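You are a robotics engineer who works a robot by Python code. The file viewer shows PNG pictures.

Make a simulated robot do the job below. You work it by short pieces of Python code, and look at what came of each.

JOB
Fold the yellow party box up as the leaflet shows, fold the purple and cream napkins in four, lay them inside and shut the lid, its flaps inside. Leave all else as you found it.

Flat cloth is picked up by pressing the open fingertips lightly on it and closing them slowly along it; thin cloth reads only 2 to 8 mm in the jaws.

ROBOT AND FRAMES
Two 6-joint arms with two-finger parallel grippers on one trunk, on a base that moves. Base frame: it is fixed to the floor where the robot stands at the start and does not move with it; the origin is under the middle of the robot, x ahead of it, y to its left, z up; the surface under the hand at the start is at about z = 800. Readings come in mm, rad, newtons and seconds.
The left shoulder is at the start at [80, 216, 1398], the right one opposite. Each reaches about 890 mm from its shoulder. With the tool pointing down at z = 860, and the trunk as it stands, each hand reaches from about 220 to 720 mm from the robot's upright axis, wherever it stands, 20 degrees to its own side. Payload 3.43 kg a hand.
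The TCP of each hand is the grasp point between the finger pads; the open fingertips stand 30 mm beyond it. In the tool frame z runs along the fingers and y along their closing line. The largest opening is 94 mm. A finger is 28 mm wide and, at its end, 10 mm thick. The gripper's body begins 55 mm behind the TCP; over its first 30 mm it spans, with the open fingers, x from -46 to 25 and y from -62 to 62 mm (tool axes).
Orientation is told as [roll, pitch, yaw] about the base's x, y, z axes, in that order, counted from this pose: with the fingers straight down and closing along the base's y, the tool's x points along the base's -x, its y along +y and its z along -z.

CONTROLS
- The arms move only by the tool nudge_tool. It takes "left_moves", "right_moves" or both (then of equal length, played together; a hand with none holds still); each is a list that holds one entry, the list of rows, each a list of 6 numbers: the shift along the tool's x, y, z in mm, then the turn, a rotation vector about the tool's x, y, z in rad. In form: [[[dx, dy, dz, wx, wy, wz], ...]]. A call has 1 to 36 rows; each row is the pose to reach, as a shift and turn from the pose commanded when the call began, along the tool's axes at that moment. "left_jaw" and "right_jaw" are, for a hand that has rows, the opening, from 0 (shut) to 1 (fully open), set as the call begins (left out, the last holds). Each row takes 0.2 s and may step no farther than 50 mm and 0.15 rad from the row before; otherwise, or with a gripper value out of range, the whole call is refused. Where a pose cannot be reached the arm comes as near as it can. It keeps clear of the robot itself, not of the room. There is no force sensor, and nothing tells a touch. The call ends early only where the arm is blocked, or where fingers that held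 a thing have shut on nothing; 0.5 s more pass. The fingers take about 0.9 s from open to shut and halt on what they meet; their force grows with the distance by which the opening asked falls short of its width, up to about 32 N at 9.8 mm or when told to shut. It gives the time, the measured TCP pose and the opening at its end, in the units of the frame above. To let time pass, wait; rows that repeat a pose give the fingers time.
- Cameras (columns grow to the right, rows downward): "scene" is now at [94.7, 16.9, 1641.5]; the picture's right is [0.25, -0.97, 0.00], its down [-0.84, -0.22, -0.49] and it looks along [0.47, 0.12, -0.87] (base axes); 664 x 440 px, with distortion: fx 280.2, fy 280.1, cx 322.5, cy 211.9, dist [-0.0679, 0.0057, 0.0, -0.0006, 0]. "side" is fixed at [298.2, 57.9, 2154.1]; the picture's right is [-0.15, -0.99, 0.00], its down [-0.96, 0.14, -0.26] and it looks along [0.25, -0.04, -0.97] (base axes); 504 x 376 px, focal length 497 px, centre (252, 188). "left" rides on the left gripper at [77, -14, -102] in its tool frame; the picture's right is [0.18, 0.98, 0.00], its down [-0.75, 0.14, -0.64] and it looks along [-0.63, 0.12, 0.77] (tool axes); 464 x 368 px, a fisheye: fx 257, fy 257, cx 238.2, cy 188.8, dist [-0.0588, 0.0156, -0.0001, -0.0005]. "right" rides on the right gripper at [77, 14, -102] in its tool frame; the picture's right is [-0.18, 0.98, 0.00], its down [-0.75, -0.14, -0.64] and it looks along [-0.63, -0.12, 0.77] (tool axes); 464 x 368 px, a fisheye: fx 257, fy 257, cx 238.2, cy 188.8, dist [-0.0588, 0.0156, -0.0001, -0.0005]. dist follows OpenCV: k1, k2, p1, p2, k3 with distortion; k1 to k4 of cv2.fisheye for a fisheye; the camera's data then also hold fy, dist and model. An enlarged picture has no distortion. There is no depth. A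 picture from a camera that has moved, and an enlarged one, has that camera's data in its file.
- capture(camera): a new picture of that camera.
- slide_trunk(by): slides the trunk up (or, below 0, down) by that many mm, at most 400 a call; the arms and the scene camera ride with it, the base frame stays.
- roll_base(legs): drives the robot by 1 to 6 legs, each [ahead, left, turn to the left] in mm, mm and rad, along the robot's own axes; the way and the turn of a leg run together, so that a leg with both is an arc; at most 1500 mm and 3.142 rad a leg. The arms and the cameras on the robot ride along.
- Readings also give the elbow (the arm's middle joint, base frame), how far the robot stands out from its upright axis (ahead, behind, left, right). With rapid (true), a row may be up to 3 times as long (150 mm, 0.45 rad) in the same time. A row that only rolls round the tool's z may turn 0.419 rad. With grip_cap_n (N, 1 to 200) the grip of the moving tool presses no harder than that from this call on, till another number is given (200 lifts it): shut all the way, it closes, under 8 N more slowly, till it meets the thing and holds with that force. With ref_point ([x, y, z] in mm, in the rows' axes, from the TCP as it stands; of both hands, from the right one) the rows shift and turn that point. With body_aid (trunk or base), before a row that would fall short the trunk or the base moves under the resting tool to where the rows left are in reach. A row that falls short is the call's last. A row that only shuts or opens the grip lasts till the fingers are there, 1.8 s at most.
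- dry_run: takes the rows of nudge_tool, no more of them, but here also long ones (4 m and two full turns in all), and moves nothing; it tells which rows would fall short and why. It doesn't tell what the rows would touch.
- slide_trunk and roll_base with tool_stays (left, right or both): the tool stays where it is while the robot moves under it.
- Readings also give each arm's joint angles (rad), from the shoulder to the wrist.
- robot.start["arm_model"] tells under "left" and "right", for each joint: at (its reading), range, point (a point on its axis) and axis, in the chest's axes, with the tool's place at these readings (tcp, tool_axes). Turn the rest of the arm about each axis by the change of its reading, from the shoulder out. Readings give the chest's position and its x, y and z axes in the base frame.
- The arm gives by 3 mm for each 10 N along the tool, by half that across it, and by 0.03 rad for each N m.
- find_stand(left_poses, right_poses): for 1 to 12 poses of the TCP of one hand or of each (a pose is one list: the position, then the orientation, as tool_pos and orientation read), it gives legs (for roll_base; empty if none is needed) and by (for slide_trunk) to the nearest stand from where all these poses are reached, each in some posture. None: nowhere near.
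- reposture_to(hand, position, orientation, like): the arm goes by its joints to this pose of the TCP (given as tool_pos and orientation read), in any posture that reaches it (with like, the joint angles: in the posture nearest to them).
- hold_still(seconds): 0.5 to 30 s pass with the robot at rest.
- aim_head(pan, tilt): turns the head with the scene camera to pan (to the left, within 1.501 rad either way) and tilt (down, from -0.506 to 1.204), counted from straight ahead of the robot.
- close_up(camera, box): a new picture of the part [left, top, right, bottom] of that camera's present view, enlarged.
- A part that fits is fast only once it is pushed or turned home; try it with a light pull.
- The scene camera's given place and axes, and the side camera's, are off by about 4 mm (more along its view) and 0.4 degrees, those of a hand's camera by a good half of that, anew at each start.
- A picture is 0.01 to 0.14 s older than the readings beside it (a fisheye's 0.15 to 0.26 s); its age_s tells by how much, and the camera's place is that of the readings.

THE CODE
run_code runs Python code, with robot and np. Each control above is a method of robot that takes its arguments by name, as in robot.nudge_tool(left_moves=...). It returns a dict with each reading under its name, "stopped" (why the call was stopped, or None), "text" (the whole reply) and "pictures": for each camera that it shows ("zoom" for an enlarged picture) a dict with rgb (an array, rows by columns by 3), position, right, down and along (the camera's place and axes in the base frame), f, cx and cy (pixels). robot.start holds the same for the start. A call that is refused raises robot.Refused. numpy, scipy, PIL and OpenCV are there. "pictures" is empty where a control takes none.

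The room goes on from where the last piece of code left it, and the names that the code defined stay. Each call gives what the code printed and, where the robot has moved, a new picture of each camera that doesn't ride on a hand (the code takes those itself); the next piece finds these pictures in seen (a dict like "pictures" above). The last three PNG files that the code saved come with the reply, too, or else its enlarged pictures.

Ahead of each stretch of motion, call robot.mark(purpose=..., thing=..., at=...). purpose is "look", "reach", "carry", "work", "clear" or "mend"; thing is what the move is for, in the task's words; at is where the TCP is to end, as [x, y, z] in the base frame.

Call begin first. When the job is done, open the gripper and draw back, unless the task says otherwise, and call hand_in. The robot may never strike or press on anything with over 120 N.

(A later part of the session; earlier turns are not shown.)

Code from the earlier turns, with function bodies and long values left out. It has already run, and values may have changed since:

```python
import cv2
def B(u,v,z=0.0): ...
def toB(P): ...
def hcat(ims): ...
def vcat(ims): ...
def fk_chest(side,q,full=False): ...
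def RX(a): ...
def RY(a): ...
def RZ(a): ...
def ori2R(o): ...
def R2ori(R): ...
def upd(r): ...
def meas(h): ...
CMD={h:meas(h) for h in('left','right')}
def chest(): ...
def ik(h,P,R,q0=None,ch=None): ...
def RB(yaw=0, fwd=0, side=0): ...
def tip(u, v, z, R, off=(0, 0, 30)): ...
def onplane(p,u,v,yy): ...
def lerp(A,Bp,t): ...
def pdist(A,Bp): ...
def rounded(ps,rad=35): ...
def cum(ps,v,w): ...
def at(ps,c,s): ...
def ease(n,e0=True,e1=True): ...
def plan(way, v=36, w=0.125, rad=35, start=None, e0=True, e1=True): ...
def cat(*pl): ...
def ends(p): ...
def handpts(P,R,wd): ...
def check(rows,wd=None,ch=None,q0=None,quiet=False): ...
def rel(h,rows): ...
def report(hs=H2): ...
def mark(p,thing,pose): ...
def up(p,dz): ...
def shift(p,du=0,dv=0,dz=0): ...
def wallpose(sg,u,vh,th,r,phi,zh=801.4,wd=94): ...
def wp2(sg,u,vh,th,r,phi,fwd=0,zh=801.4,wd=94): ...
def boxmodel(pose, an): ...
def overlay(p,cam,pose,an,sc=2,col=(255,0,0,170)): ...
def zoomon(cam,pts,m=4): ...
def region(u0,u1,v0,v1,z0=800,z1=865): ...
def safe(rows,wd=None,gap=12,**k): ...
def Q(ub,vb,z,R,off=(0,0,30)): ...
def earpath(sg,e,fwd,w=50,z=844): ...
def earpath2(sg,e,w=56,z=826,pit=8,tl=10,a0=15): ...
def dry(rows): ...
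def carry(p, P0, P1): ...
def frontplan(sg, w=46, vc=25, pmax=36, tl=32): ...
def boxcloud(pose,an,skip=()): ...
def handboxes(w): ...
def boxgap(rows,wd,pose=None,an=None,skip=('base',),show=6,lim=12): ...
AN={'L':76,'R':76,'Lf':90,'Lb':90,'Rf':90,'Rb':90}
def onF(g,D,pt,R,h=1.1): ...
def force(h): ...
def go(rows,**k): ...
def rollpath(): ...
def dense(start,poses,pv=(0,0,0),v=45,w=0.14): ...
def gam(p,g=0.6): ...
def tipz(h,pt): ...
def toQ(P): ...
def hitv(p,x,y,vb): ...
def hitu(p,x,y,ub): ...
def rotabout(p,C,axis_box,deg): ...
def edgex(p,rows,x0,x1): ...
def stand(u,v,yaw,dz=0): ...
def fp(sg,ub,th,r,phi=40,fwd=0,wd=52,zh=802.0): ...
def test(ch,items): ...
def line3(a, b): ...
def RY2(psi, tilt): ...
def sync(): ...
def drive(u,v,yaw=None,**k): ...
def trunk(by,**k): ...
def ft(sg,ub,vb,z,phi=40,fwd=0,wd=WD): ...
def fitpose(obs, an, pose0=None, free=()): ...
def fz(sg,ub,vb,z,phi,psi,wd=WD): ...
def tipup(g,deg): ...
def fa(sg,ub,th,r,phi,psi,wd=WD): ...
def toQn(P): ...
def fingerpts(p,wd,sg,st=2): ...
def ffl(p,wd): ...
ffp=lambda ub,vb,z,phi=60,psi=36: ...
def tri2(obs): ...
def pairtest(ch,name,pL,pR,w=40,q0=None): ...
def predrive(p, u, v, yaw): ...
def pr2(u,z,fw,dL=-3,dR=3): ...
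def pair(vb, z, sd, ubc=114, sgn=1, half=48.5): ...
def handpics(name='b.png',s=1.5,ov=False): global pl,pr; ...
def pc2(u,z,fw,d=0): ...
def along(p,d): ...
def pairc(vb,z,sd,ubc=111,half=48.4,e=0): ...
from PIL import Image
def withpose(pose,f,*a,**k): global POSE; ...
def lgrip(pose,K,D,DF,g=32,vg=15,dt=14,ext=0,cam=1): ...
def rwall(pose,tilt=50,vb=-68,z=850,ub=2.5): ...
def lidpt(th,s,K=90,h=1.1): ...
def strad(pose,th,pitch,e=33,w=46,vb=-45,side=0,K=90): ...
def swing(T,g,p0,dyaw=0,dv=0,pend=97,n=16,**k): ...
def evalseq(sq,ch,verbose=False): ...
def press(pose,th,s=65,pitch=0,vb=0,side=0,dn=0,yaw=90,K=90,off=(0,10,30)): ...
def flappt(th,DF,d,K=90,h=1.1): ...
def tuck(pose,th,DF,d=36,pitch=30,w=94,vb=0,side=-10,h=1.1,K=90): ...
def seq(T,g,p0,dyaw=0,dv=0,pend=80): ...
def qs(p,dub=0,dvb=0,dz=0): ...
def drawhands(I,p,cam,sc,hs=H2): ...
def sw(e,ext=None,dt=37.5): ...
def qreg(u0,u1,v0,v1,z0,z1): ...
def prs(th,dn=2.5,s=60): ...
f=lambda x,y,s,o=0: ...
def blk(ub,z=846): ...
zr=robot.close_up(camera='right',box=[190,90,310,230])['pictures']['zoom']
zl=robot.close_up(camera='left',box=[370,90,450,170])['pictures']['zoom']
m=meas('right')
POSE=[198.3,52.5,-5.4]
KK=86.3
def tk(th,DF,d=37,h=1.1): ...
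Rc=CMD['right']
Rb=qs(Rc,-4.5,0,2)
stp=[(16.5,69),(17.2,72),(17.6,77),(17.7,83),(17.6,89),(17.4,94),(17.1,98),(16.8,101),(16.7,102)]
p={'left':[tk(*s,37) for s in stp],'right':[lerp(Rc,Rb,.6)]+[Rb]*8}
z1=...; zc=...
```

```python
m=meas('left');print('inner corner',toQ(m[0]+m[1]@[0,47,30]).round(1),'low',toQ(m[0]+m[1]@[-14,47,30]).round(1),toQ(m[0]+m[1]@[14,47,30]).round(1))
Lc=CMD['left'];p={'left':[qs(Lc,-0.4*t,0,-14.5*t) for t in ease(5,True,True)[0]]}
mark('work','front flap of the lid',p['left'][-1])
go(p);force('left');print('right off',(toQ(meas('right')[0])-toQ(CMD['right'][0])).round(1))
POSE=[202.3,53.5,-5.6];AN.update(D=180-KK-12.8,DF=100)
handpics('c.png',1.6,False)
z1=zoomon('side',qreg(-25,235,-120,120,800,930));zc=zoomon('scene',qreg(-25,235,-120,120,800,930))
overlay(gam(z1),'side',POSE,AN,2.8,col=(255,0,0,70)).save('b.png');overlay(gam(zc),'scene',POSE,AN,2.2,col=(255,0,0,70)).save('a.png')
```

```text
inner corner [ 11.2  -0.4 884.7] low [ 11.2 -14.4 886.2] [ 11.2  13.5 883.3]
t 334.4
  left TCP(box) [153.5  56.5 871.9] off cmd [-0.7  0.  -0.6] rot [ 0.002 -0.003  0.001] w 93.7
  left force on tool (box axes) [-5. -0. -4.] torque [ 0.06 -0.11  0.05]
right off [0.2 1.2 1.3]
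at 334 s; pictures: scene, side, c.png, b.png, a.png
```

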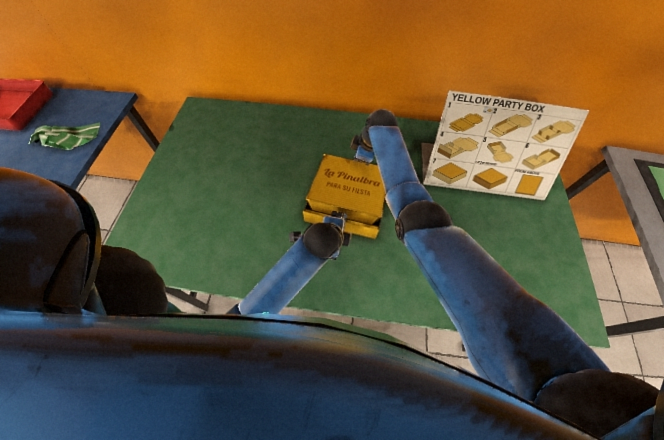

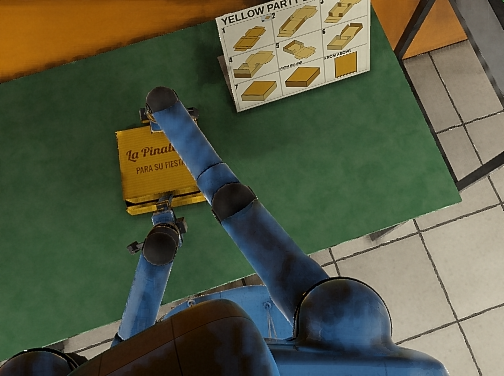

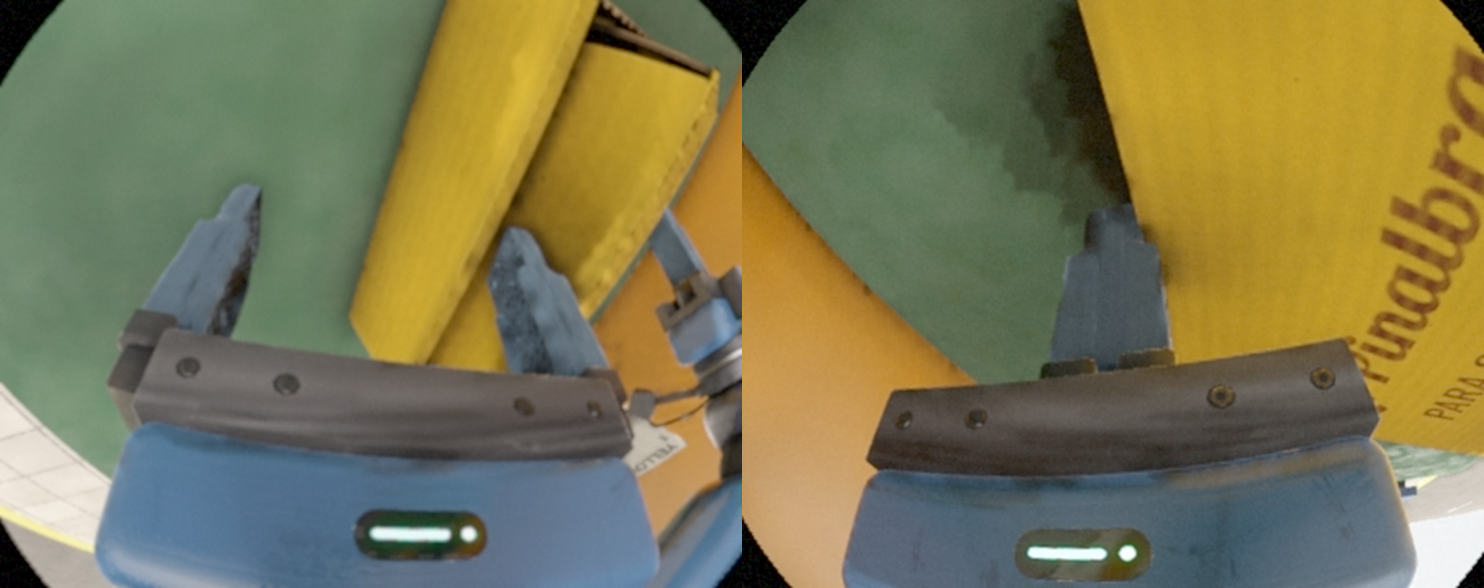

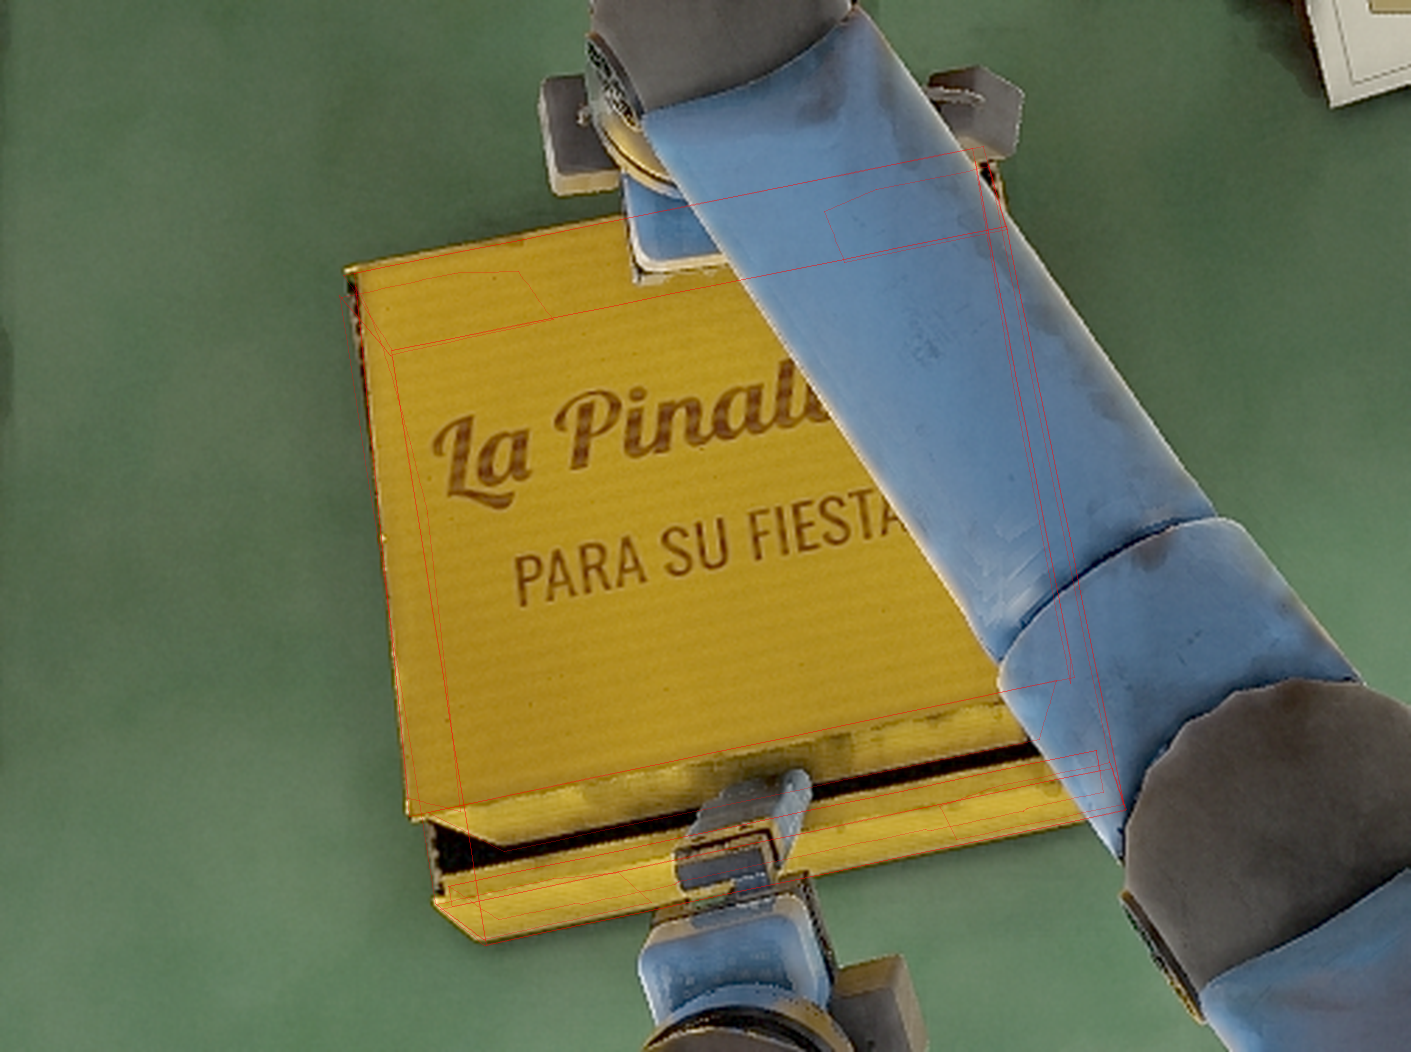

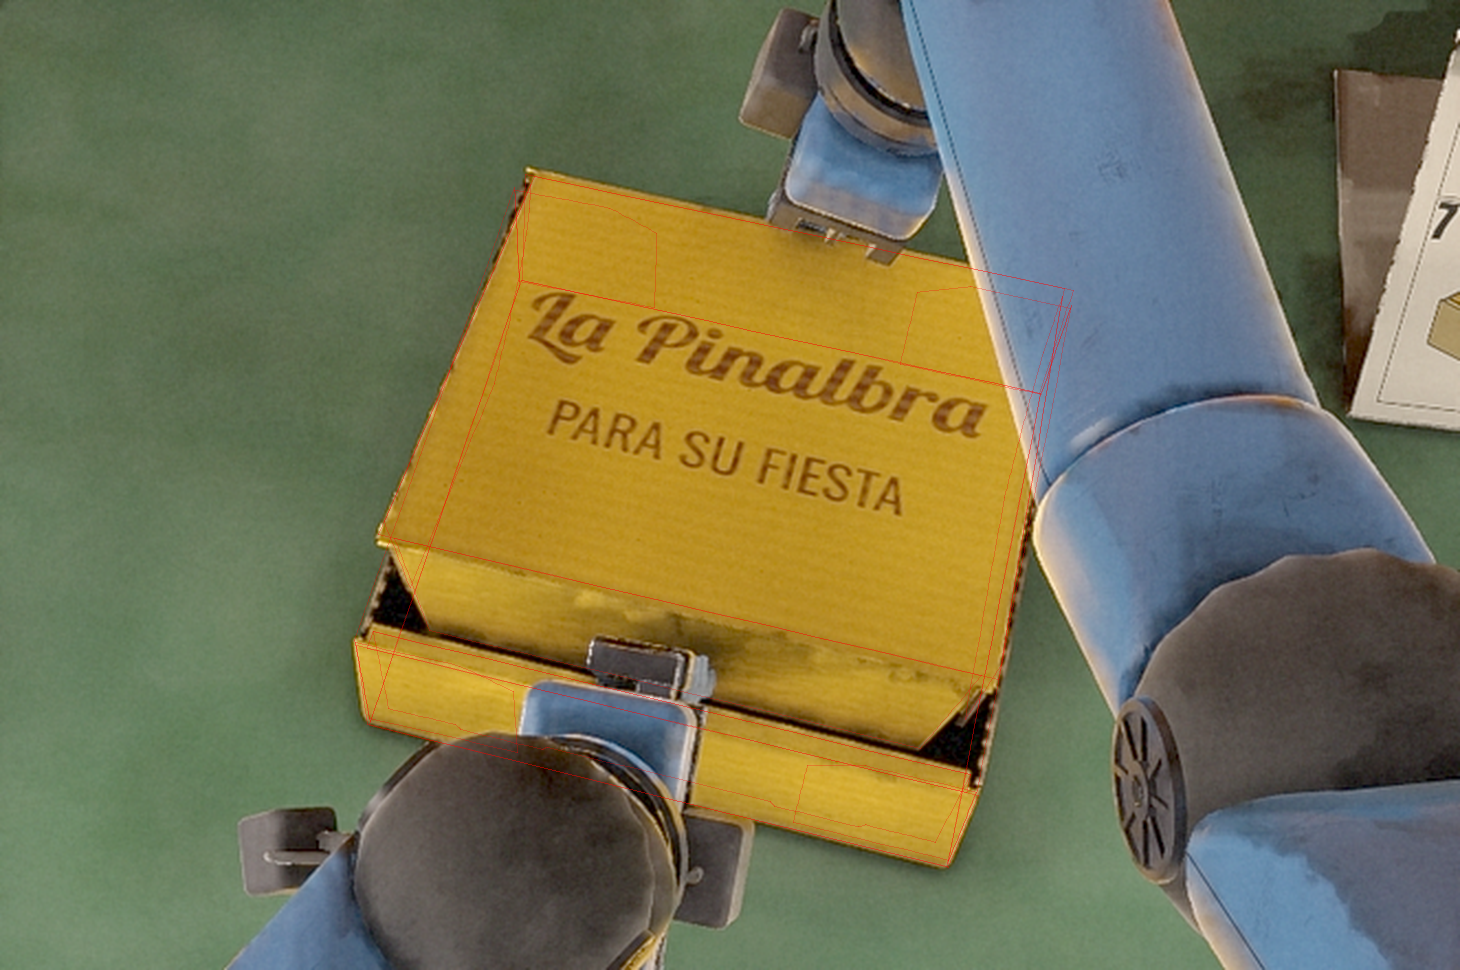

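```python
AN.update(D=180-KK-12.3,DF=95)
def top(ub,z,pit=22):return Q(ub,0,z,RB(-90,pit,-3),(0,47,30))
Lc=CMD['left'];a=qs(Lc,-4,0,0.5);b=qs(Lc,-10,0,2)
p={'left':[a,b]+plan({'left':[top(-1,926,27),top(37,923)]},start={'left':b},v=26,rad=12,e0=False)['left']}
safe(p,{'left':94,'right':0});boxgap(p,{'left':94},lim=12)
if dry(p):
    mark('reach','lid of the yellow party box',top(37,910))
    go(p)
    handpics('c.png',1.6,True)
    z1=zoomon('side',qreg(-25,235,-120,120,800,930));zc=zoomon('scene',qreg(-25,235,-120,120,800,930))
    hcat([overlay(gam(z1),'side',POSE,AN,1.7,col=(255,0,0,70)),overlay(gam(zc),'scene',POSE,AN,1.3,col=(255,0,0,70))]).save('b.png')
```

```text
rows 6 hand gap 108@5 arm gap 47@5 {'left': ('err 0.0 margin 0.21 dq 0.11 zmin 817', [-0.47, 0.02, 0.0, 2.15, -0.13, -1.8, -1.15])}
 boxgap left ['0:1 tip/DF', '1:5 tip/F', '2:10 tip/DF']
dry: every row is in reach
t 336.2
  left TCP(box) [183.6  55.8 932.2] off cmd [-1.1 -0.  -1. ] rot [ 0.    -0.     0.003] w 94.0
at 336 s; pictures: scene, side, c.png, b.png
```

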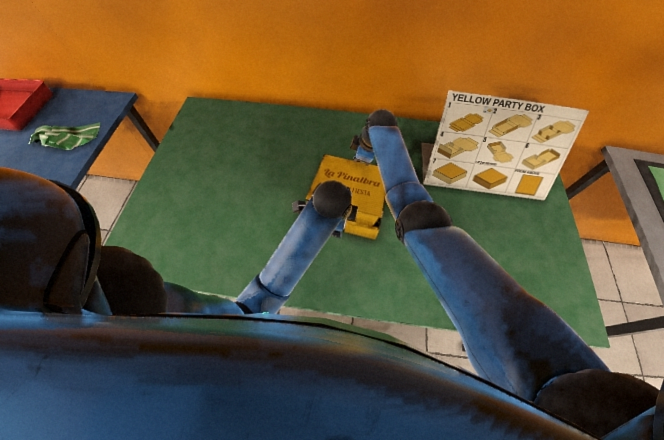

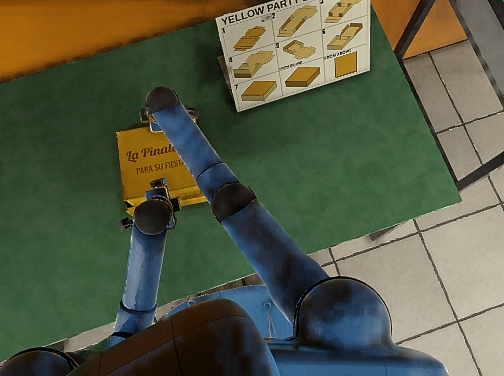

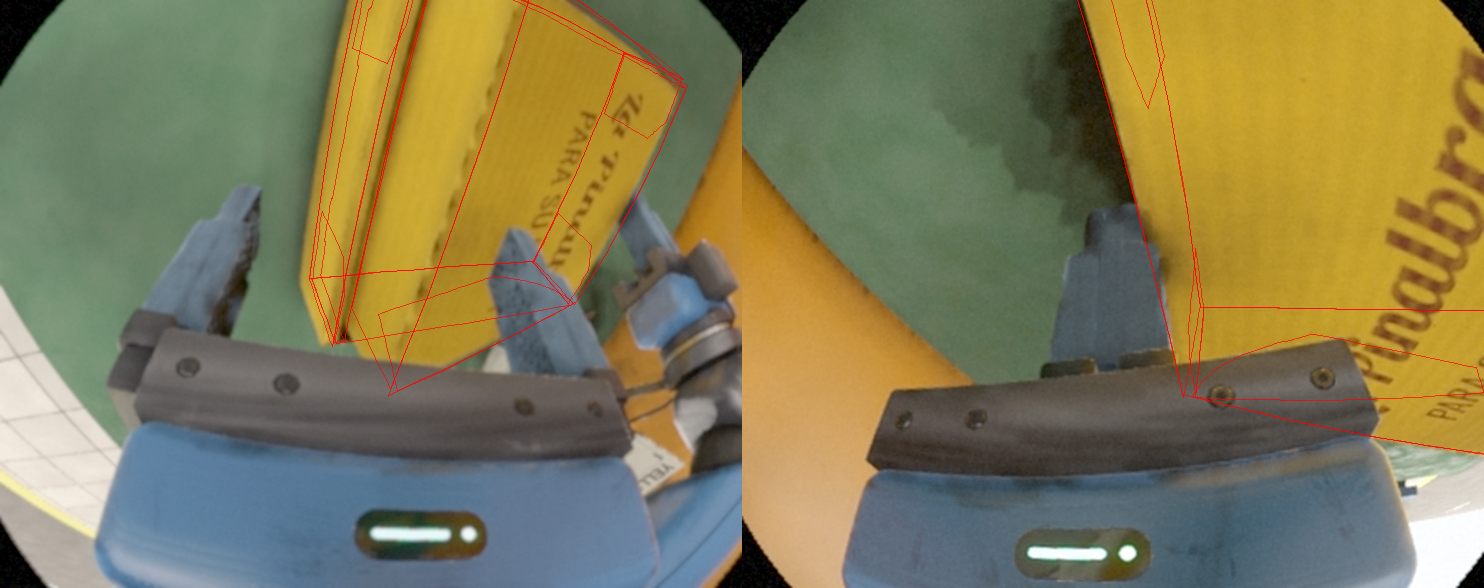

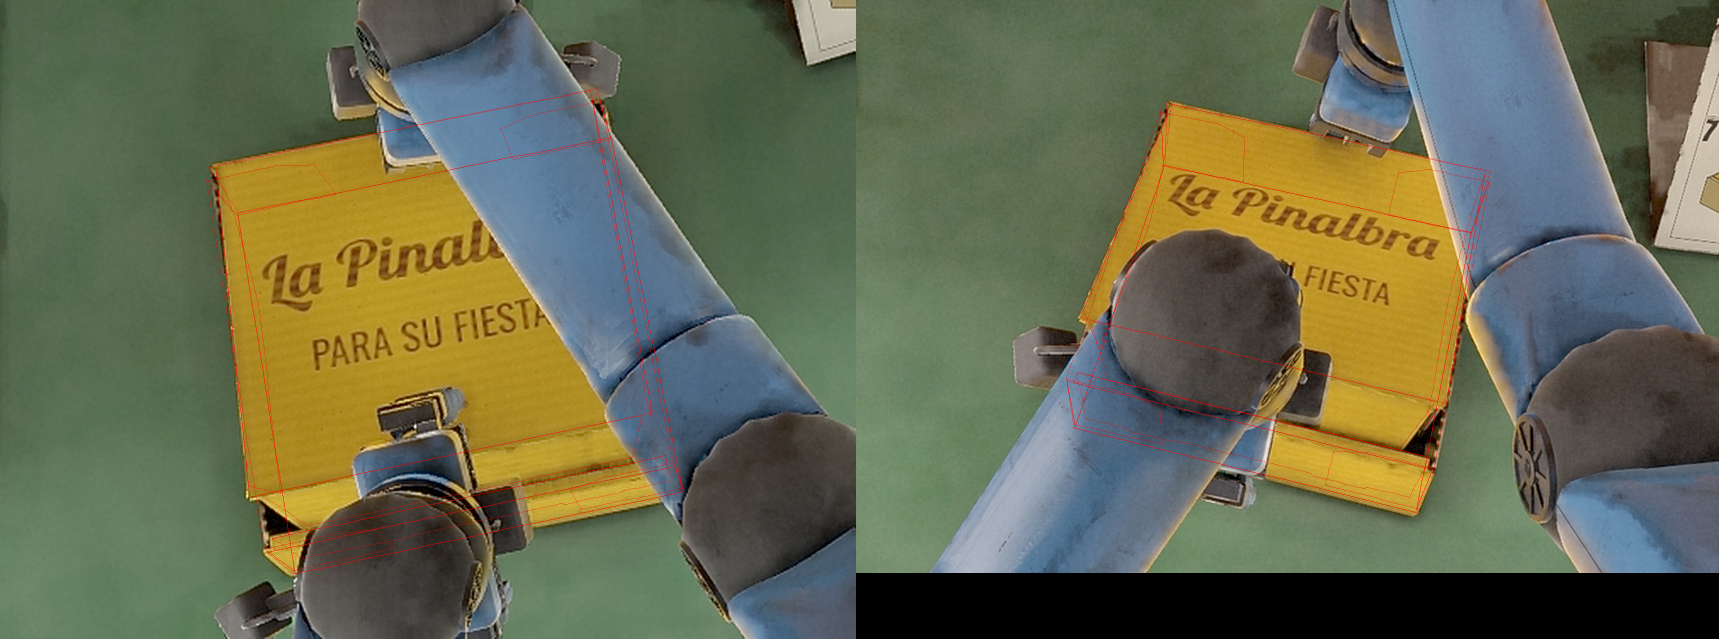

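```python
POSE=[200.6,54,-5.5]
cur=CMD['left'];p=plan({'left':[top(38.5,905),top(35.5,885),top(34.5,865)]},v=11,rad=8)
safe(p,{'left':94,'right':0});boxgap({'left':p['left'][-1:]},{'left':94},an={**AN,'D':180-KK,'DF':86},skip=('base','D'),lim=30)
if dry(p):
    mark('work','lid of the yellow party box',p['left'][-1])
    go(p);force('left');print('right off',(toQ(meas('right')[0])-toQ(CMD['right'][0])).round(1))
    AN.update(D=180-KK,DF=86)
    handpics('c.png',1.6,False)
    z1=zoomon('side',qreg(-25,235,-120,120,800,900));zc=zoomon('scene',qreg(-25,235,-120,120,800,900))
    hcat([overlay(gam(z1),'side',POSE,AN,1.7,col=(255,0,0,50)),overlay(gam(zc),'scene',POSE,AN,1.3,col=(255,0,0,50))]).save('b.png')
```

```text
rows 8 hand gap 109@0 arm gap 50@0 {'left': ('err 0.0 margin 0.23 dq 0.03 zmin 825', [-0.48, -0.05, 0.0, 2.03, -0.13, -1.61, -1.12])}
 boxgap left ['0:20 tip/DF']
dry: every row is in reach
t 338.1
  left TCP(box) [180.2  56.3 875.1] off cmd [-0.2 -0.2 -0.1] rot [ 0.001 -0.003  0.001] w 94.0
  left force on tool (box axes) [-1. -1. -1.] torque [ 0.01 -0.1   0.03]
right off [-0.7  1.5  1.4]
at 338 s; pictures: scene, side, c.png, b.png
```

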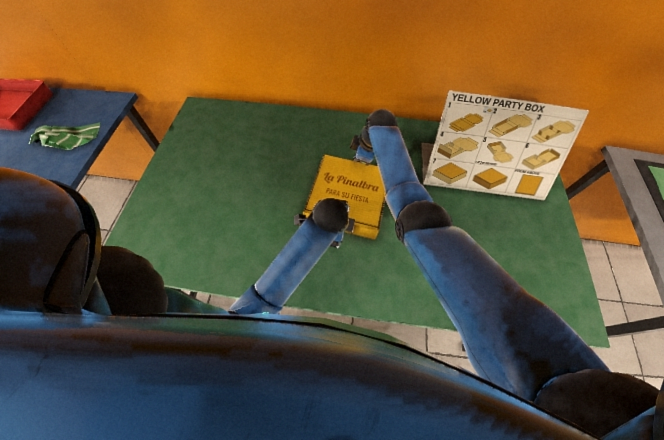

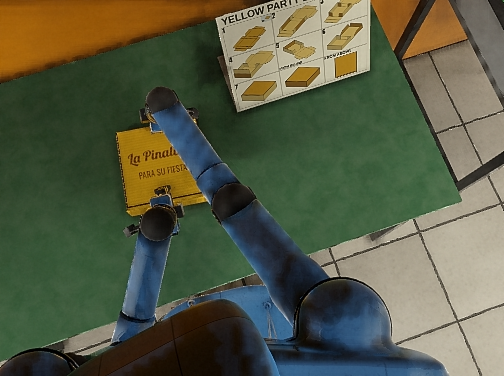

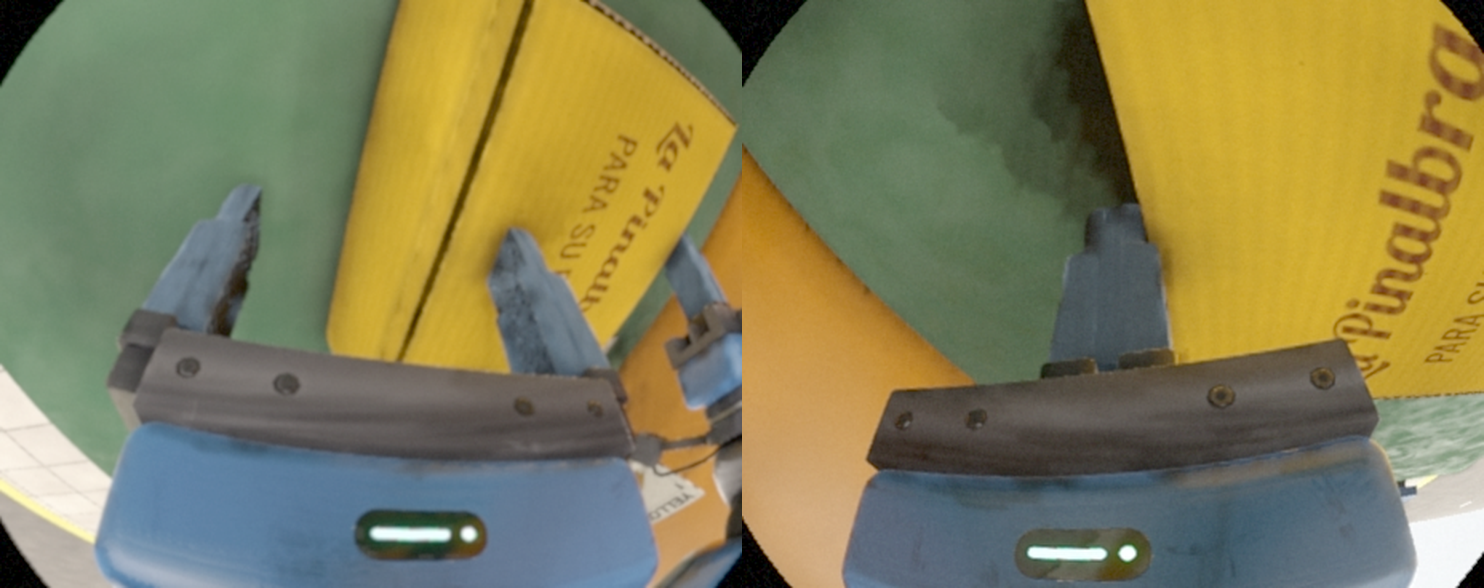

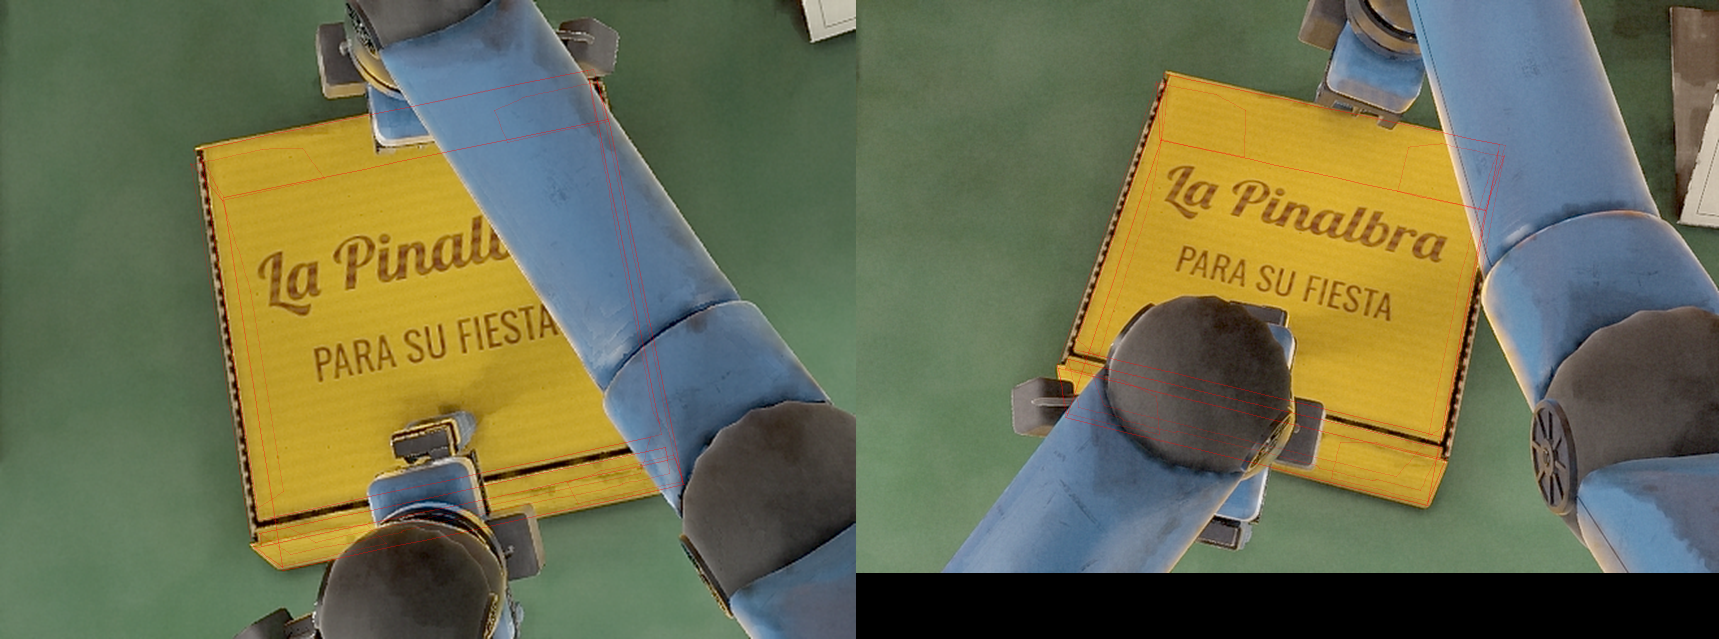

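```python
Rc=CMD['right'];Lh=top(34.5,863)
pr_=plan({'right':[qs(Rc,9,0,12),qs(Rc,2,-10,62),tip(330,-100,945,RB(90,15,10)),tip(230,-200,950,RB(90,20,8))]},v=42,rad=20)['right'];n=len(pr_)
p1={'right':pr_[:4],'left':[Lh]*4};p2={'right':pr_[4:],'left':[Lh]*(n-4)}
p3=plan({'left':[up(Lh,35),tip(175,150,945,RB(-90,22,-6)),tip(170,270,950,RB(-90,22,-6))]},start={'left':Lh},v=40,rad=25)
p3['left']=[up(Lh,2),up(Lh,6)]+[x for x in p3['left'] if x[0][2]>Lh[0][2]+8]
safe(cat(p1,p2,p3),{'left':94,'right':94});boxgap({'right':p1['right']},{'right':0},lim=15);boxgap({'right':p2['right'],'left':p3['left']},{'right':94,'left':94},lim=25)
for x in pr_[:6]:print(toQ(x[0]+x[1]@[0,0,30]).round())
ok=dry(cat(p1,p2,p3))
```

```text
rows 22 hand gap 96@4 arm gap 74@0 {'right': ('err 0.0 margin 0.05 dq 0.25 zmin 851', [0.05, 0.16, 0.0, 2.13, 0.19, -1.96, -1.58]), 'left': ('err 0.0 margin 0.04 dq 0.14 zmin 823', [0.27, -0.1, 0.0, 2.44, 0.18, -1.97, -1.63])}
 boxgap right ['0:12 tip/D']
 boxgap right []
 boxgap left ['0:0 tip/D', '1:4 tip/D', '2:16 tip/D']
[248.  -4. 866.]
[241. -14. 904.]
[219. -44. 919.]
[195. -75. 927.]
[ 170. -106.  936.]
[ 146. -137.  943.]
dry: every row is in reach
at 338 s; pictures: scene, side
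```

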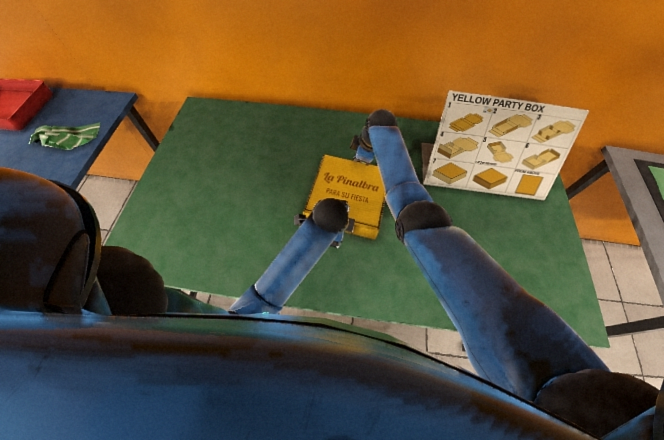

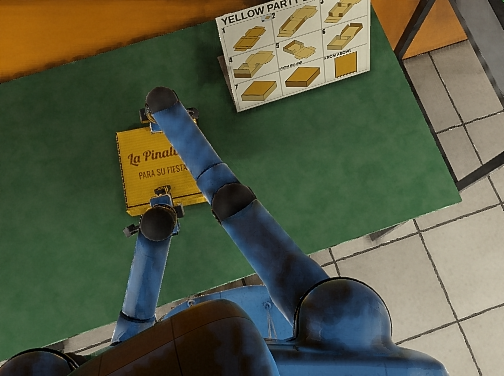

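```python
pa=plan({'right':[qs(Rc,9,0,12),qs(Rc,4,-8,50)]},v=30,rad=10)['right']
pb_=plan({'right':[tip(330,-100,930,RB(90,17,10)),tip(245,-205,930,RB(90,24,8))]},start={'right':pa[-1]},v=42,rad=30)['right']
p1={'right':pa,'left':[Lh]*len(pa)};p2={'right':pb_,'left':[Lh]*len(pb_)}
p3={'left':[up(Lh,2),up(Lh,7),qs(Lh,-2,3,22),qs(Lh,-5,10,45),qs(Lh,-8,18,62),qs(Lh,-9,21,67)]}
safe(cat(p1,p2,p3),{'left':94,'right':94});boxgap({'right':pb_},{'right':94},lim=25)
if dry(cat(p1,p2,p3)):
    mark('clear','yellow party box',pb_[-1])
    go(p1) and go(p2,rj=94);force('left')
    mark('clear','lid of the yellow party box',p3['left'][-1])
    go(p3)
    handpics('c.png',1.6,False)
    z1=zoomon('side',qreg(-25,235,-120,120,800,900));zc=zoomon('scene',qreg(-25,235,-120,120,800,900))
    hcat([overlay(gam(z1),'side',POSE,AN,1.7,col=(255,0,0,50)),overlay(gam(zc),'scene',POSE,AN,1.3,col=(255,0,0,50))]).save('b.png')
```

```text
rows 18 hand gap 88@5 arm gap 75@0 {'right': ('err 0.0 margin 0.19 dq 0.22 zmin 857', [0.06, 0.12, 0.0, 2.09, 0.19, -1.81, -1.6]), 'left': ('err 0.0 margin 0.19 dq 0.07 zmin 823', [-0.43, -0.03, 0.0, 2.22, -0.11, -1.82, -1.19])}
 boxgap right ['0:21 tip/D']
dry: every row is in reach
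t 339.0
  right TCP(box) [434.2  15.4 928.1] off cmd [-1.1  1.2  1.1] rot [ 0.007 -0.002  0.004] w 0.0
  left TCP(box) [180.3  56.3 872.5] off cmd [-0.1 -0.2 -0.7] rot [ 0.    -0.002  0.001] w 94.0
t 341.4
  right TCP(box) [ 232.8 -208.9  957.3] off cmd [-0.  -0.1  0.2] rot [ 0.004 -0.004  0.002] w 93.3
  left TCP(box) [180.4  56.3 872.4] off cmd [-0.  -0.2 -0.8] rot [ 0.    -0.002  0.001] w 94.0
  left force on tool (box axes) [-1. -1. -3.] torque [ 0.01 -0.07  0.03]
t 343.1
  left TCP(box) [172.9  78.3 939.3] off cmd [-0.6  0.1 -0.9] rot [ 0.    -0.002  0.001] w 94.0
at 343 s; pictures: scene, side, c.png, b.png
```

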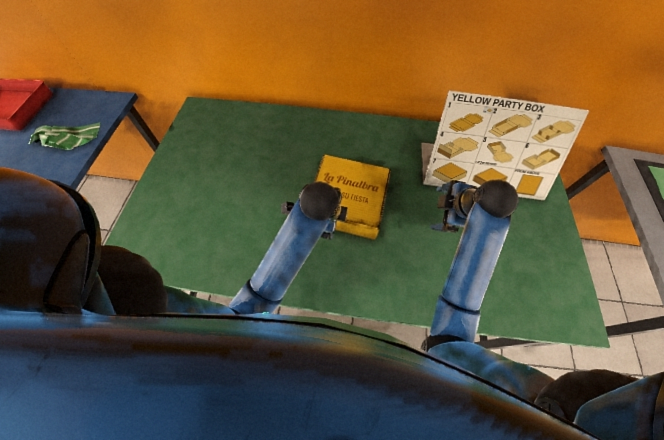

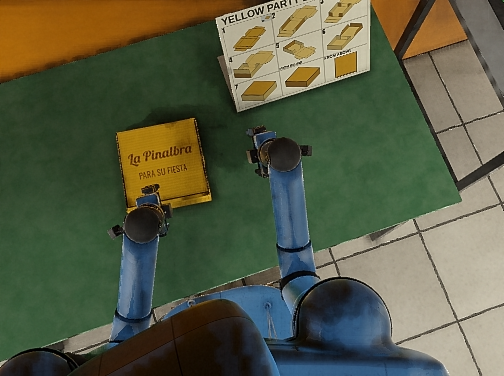

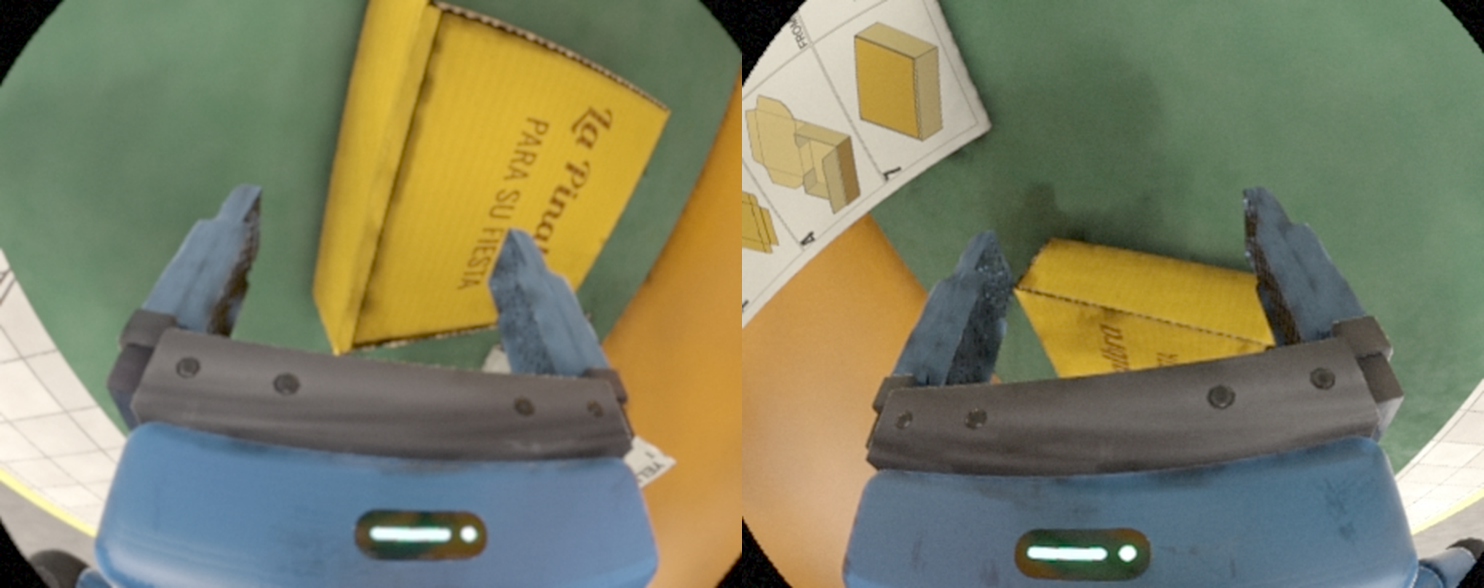

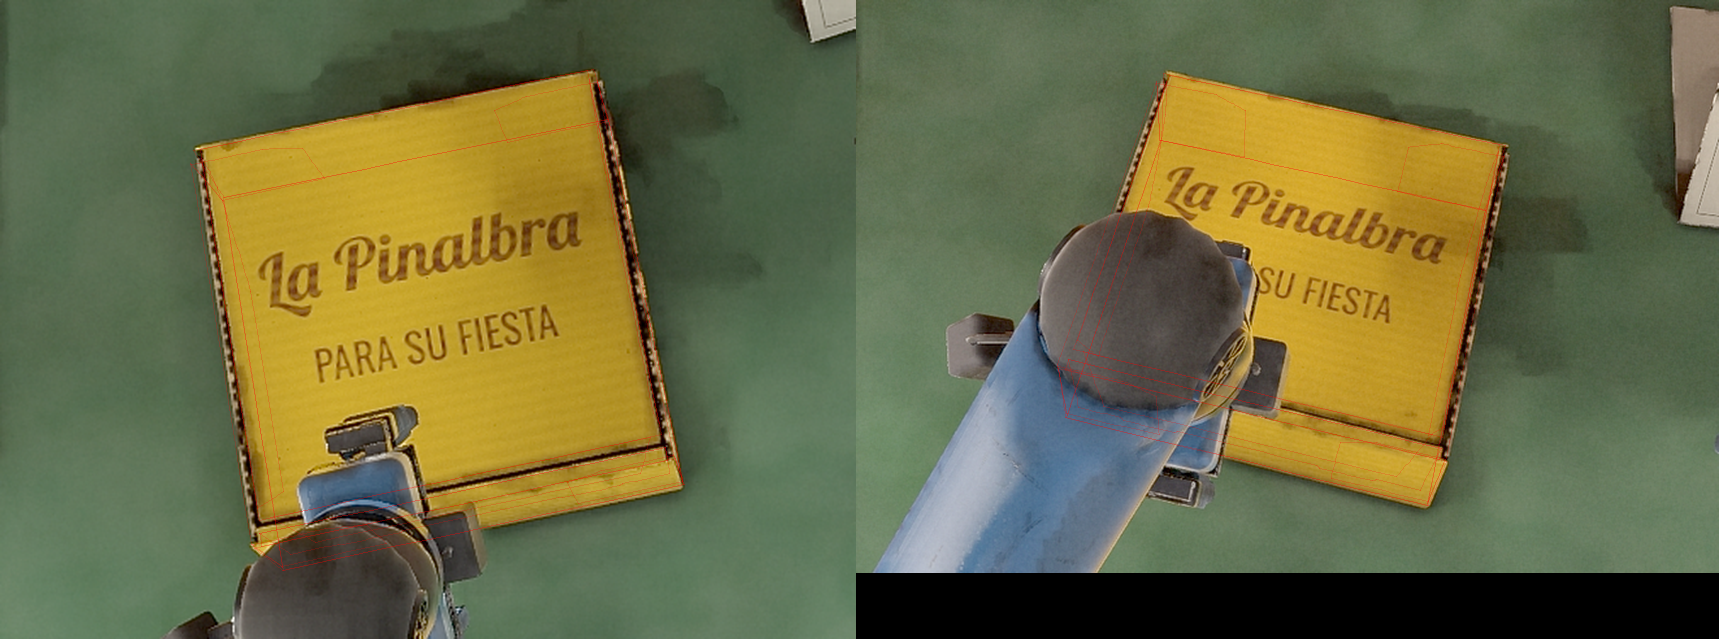

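```python
p=plan({'left':[tip(205,270,940,RB(-90,26,-6))]},v=40)
safe(p,{'left':94,'right':94});boxgap(p,{'left':94},lim=25)
if dry(p):
    mark('clear','yellow party box',p['left'][-1]);go(p)
    za=zoomon('scene',qreg(-25,235,-120,120,800,880))
    r=robot.hold_still(seconds=15);upd(r)
    zb=zoomon('scene',qreg(-25,235,-120,120,800,880));z1=zoomon('side',qreg(-25,235,-120,120,800,880))
    hcat([overlay(gam(z),'scene',POSE,AN,1.3,col=(255,0,0,0)) for z in(za,zb)]).save('a.png')
    overlay(gam(z1),'side',POSE,AN,2.4,col=(255,0,0,0)).save('b.png')
    d=np.abs(cv2.GaussianBlur(za['rgb'].astype(np.float32),(0,0),1.5)-cv2.GaussianBlur(zb['rgb'].astype(np.float32),(0,0),1.5)).mean(2);print(d.mean(),np.percentile(d,99.9))
    s0=robot.start['pictures']['side'];s1=robot.capture(camera='side')['pictures']['side']
    hcat([Image.fromarray(s['rgb']).resize((806,602),Image.LANCZOS) for s in(s0,s1)]).save('c.png')
```

```text
rows 7 hand gap 223@0 arm gap 241@0 {'left': ('err 0.0 margin 0.17 dq 0.14 zmin 893', [0.25, -0.08, 0.0, 2.35, 0.17, -1.83, -1.63])}
 boxgap left []
dry: every row is in reach
t 344.8
  left TCP(box) [191.1 272.2 966.2] off cmd [-0.7 -0.6 -0.6] rot [ 0.002 -0.002 -0.001] w 94.0
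0.7840404 5.344945
at 360 s; pictures: scene, side, a.png, b.png, c.png
```

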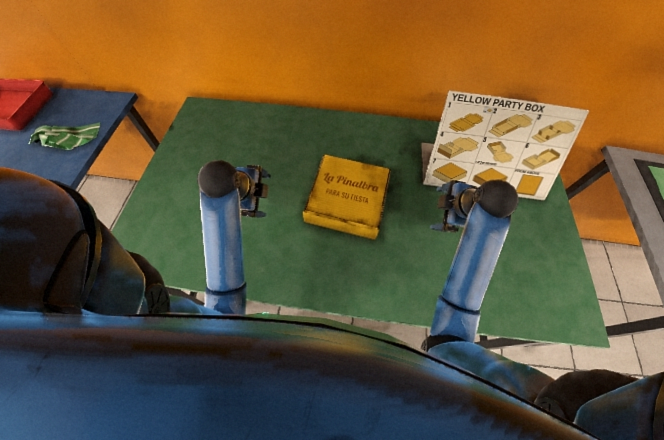

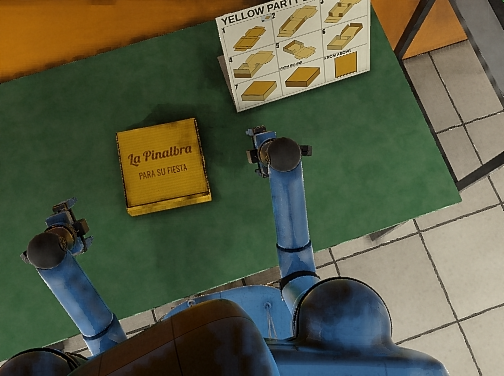

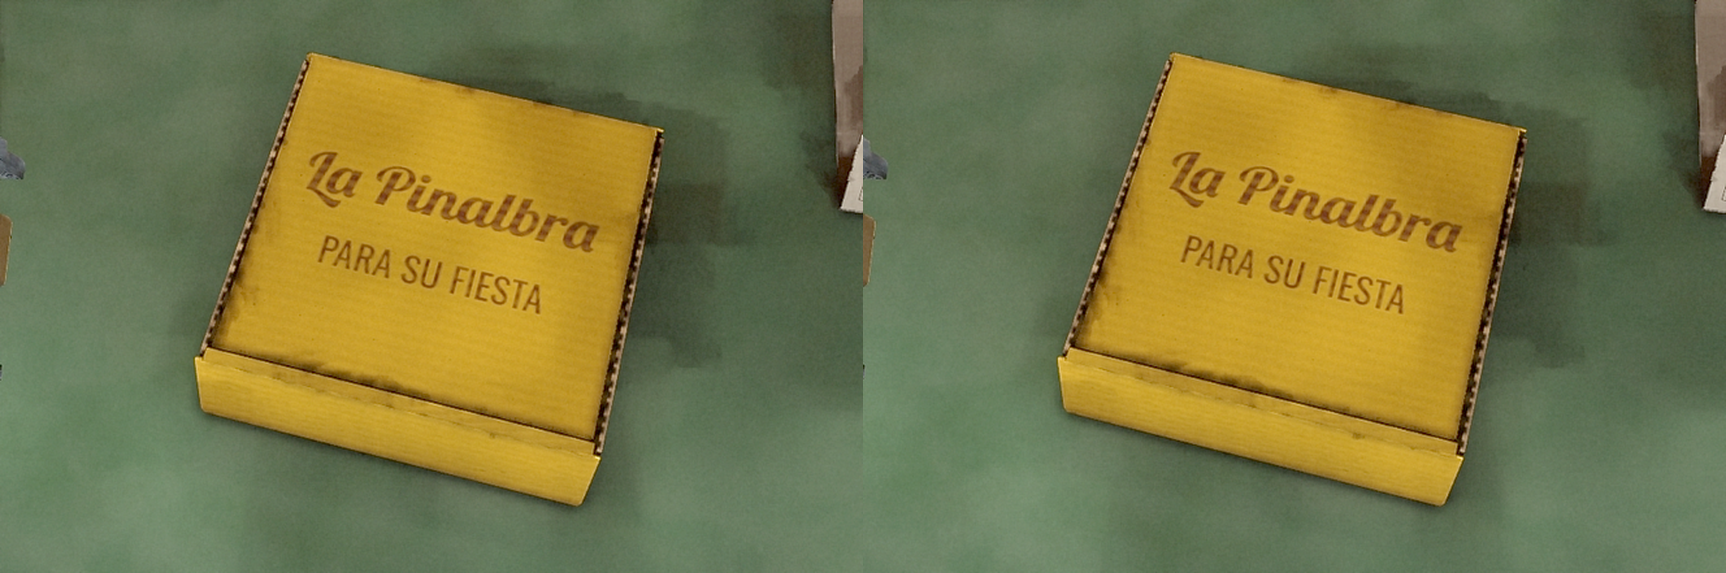

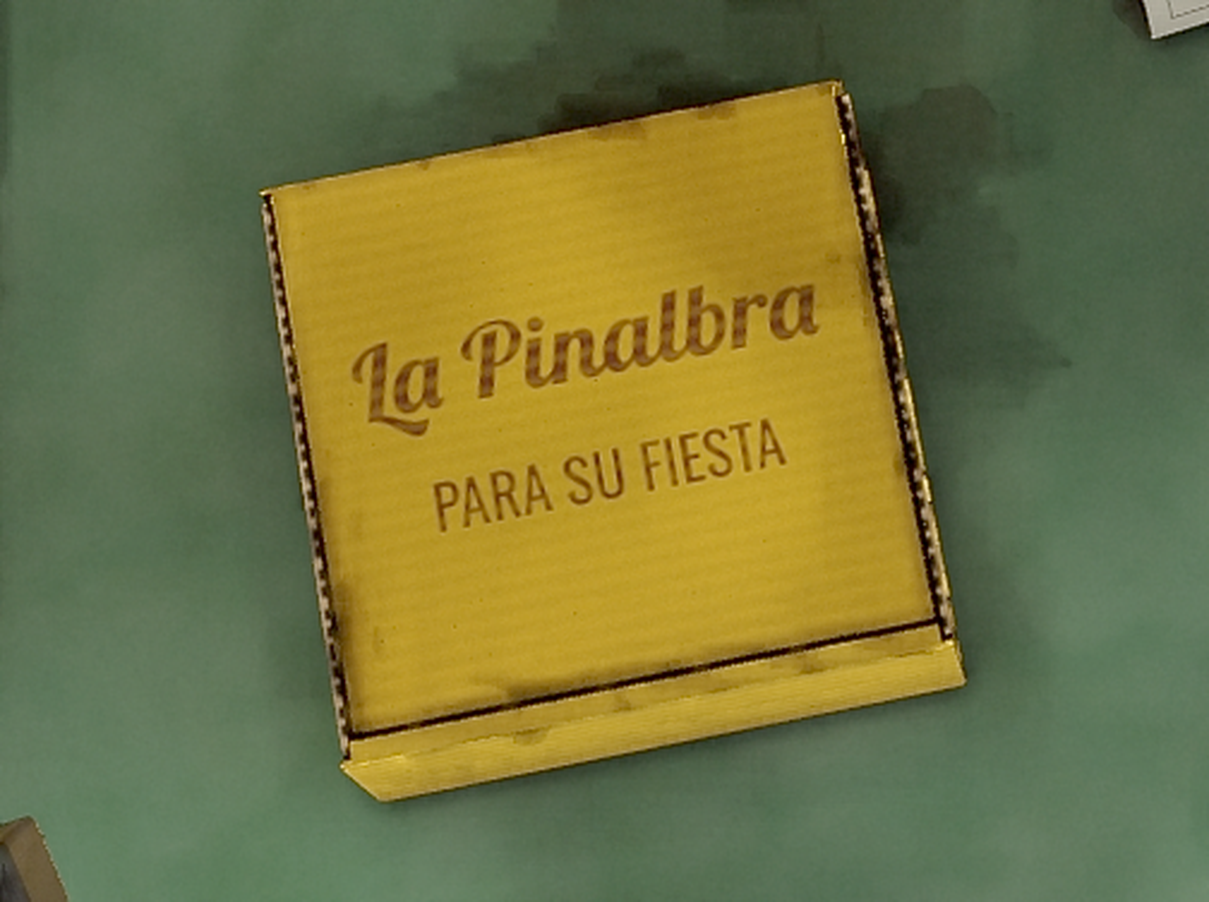

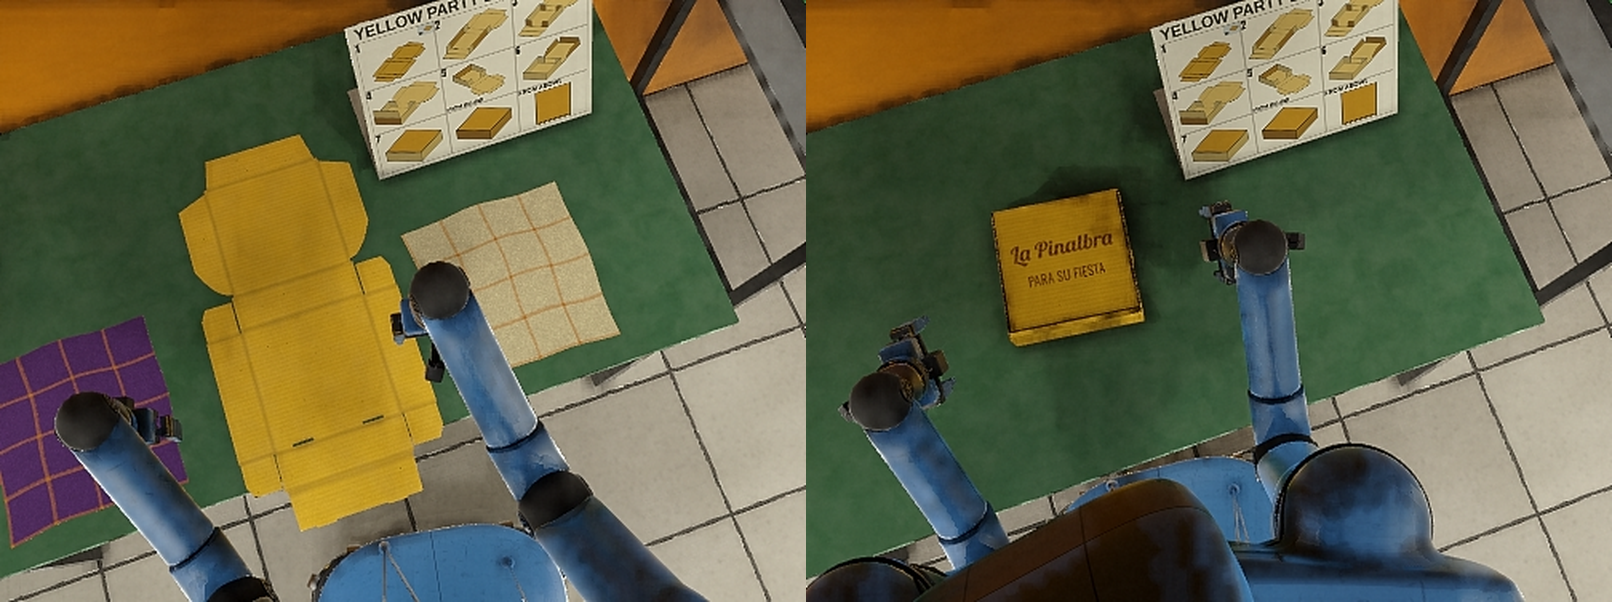

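Request:
hand_in()

```text
Handed in.
```

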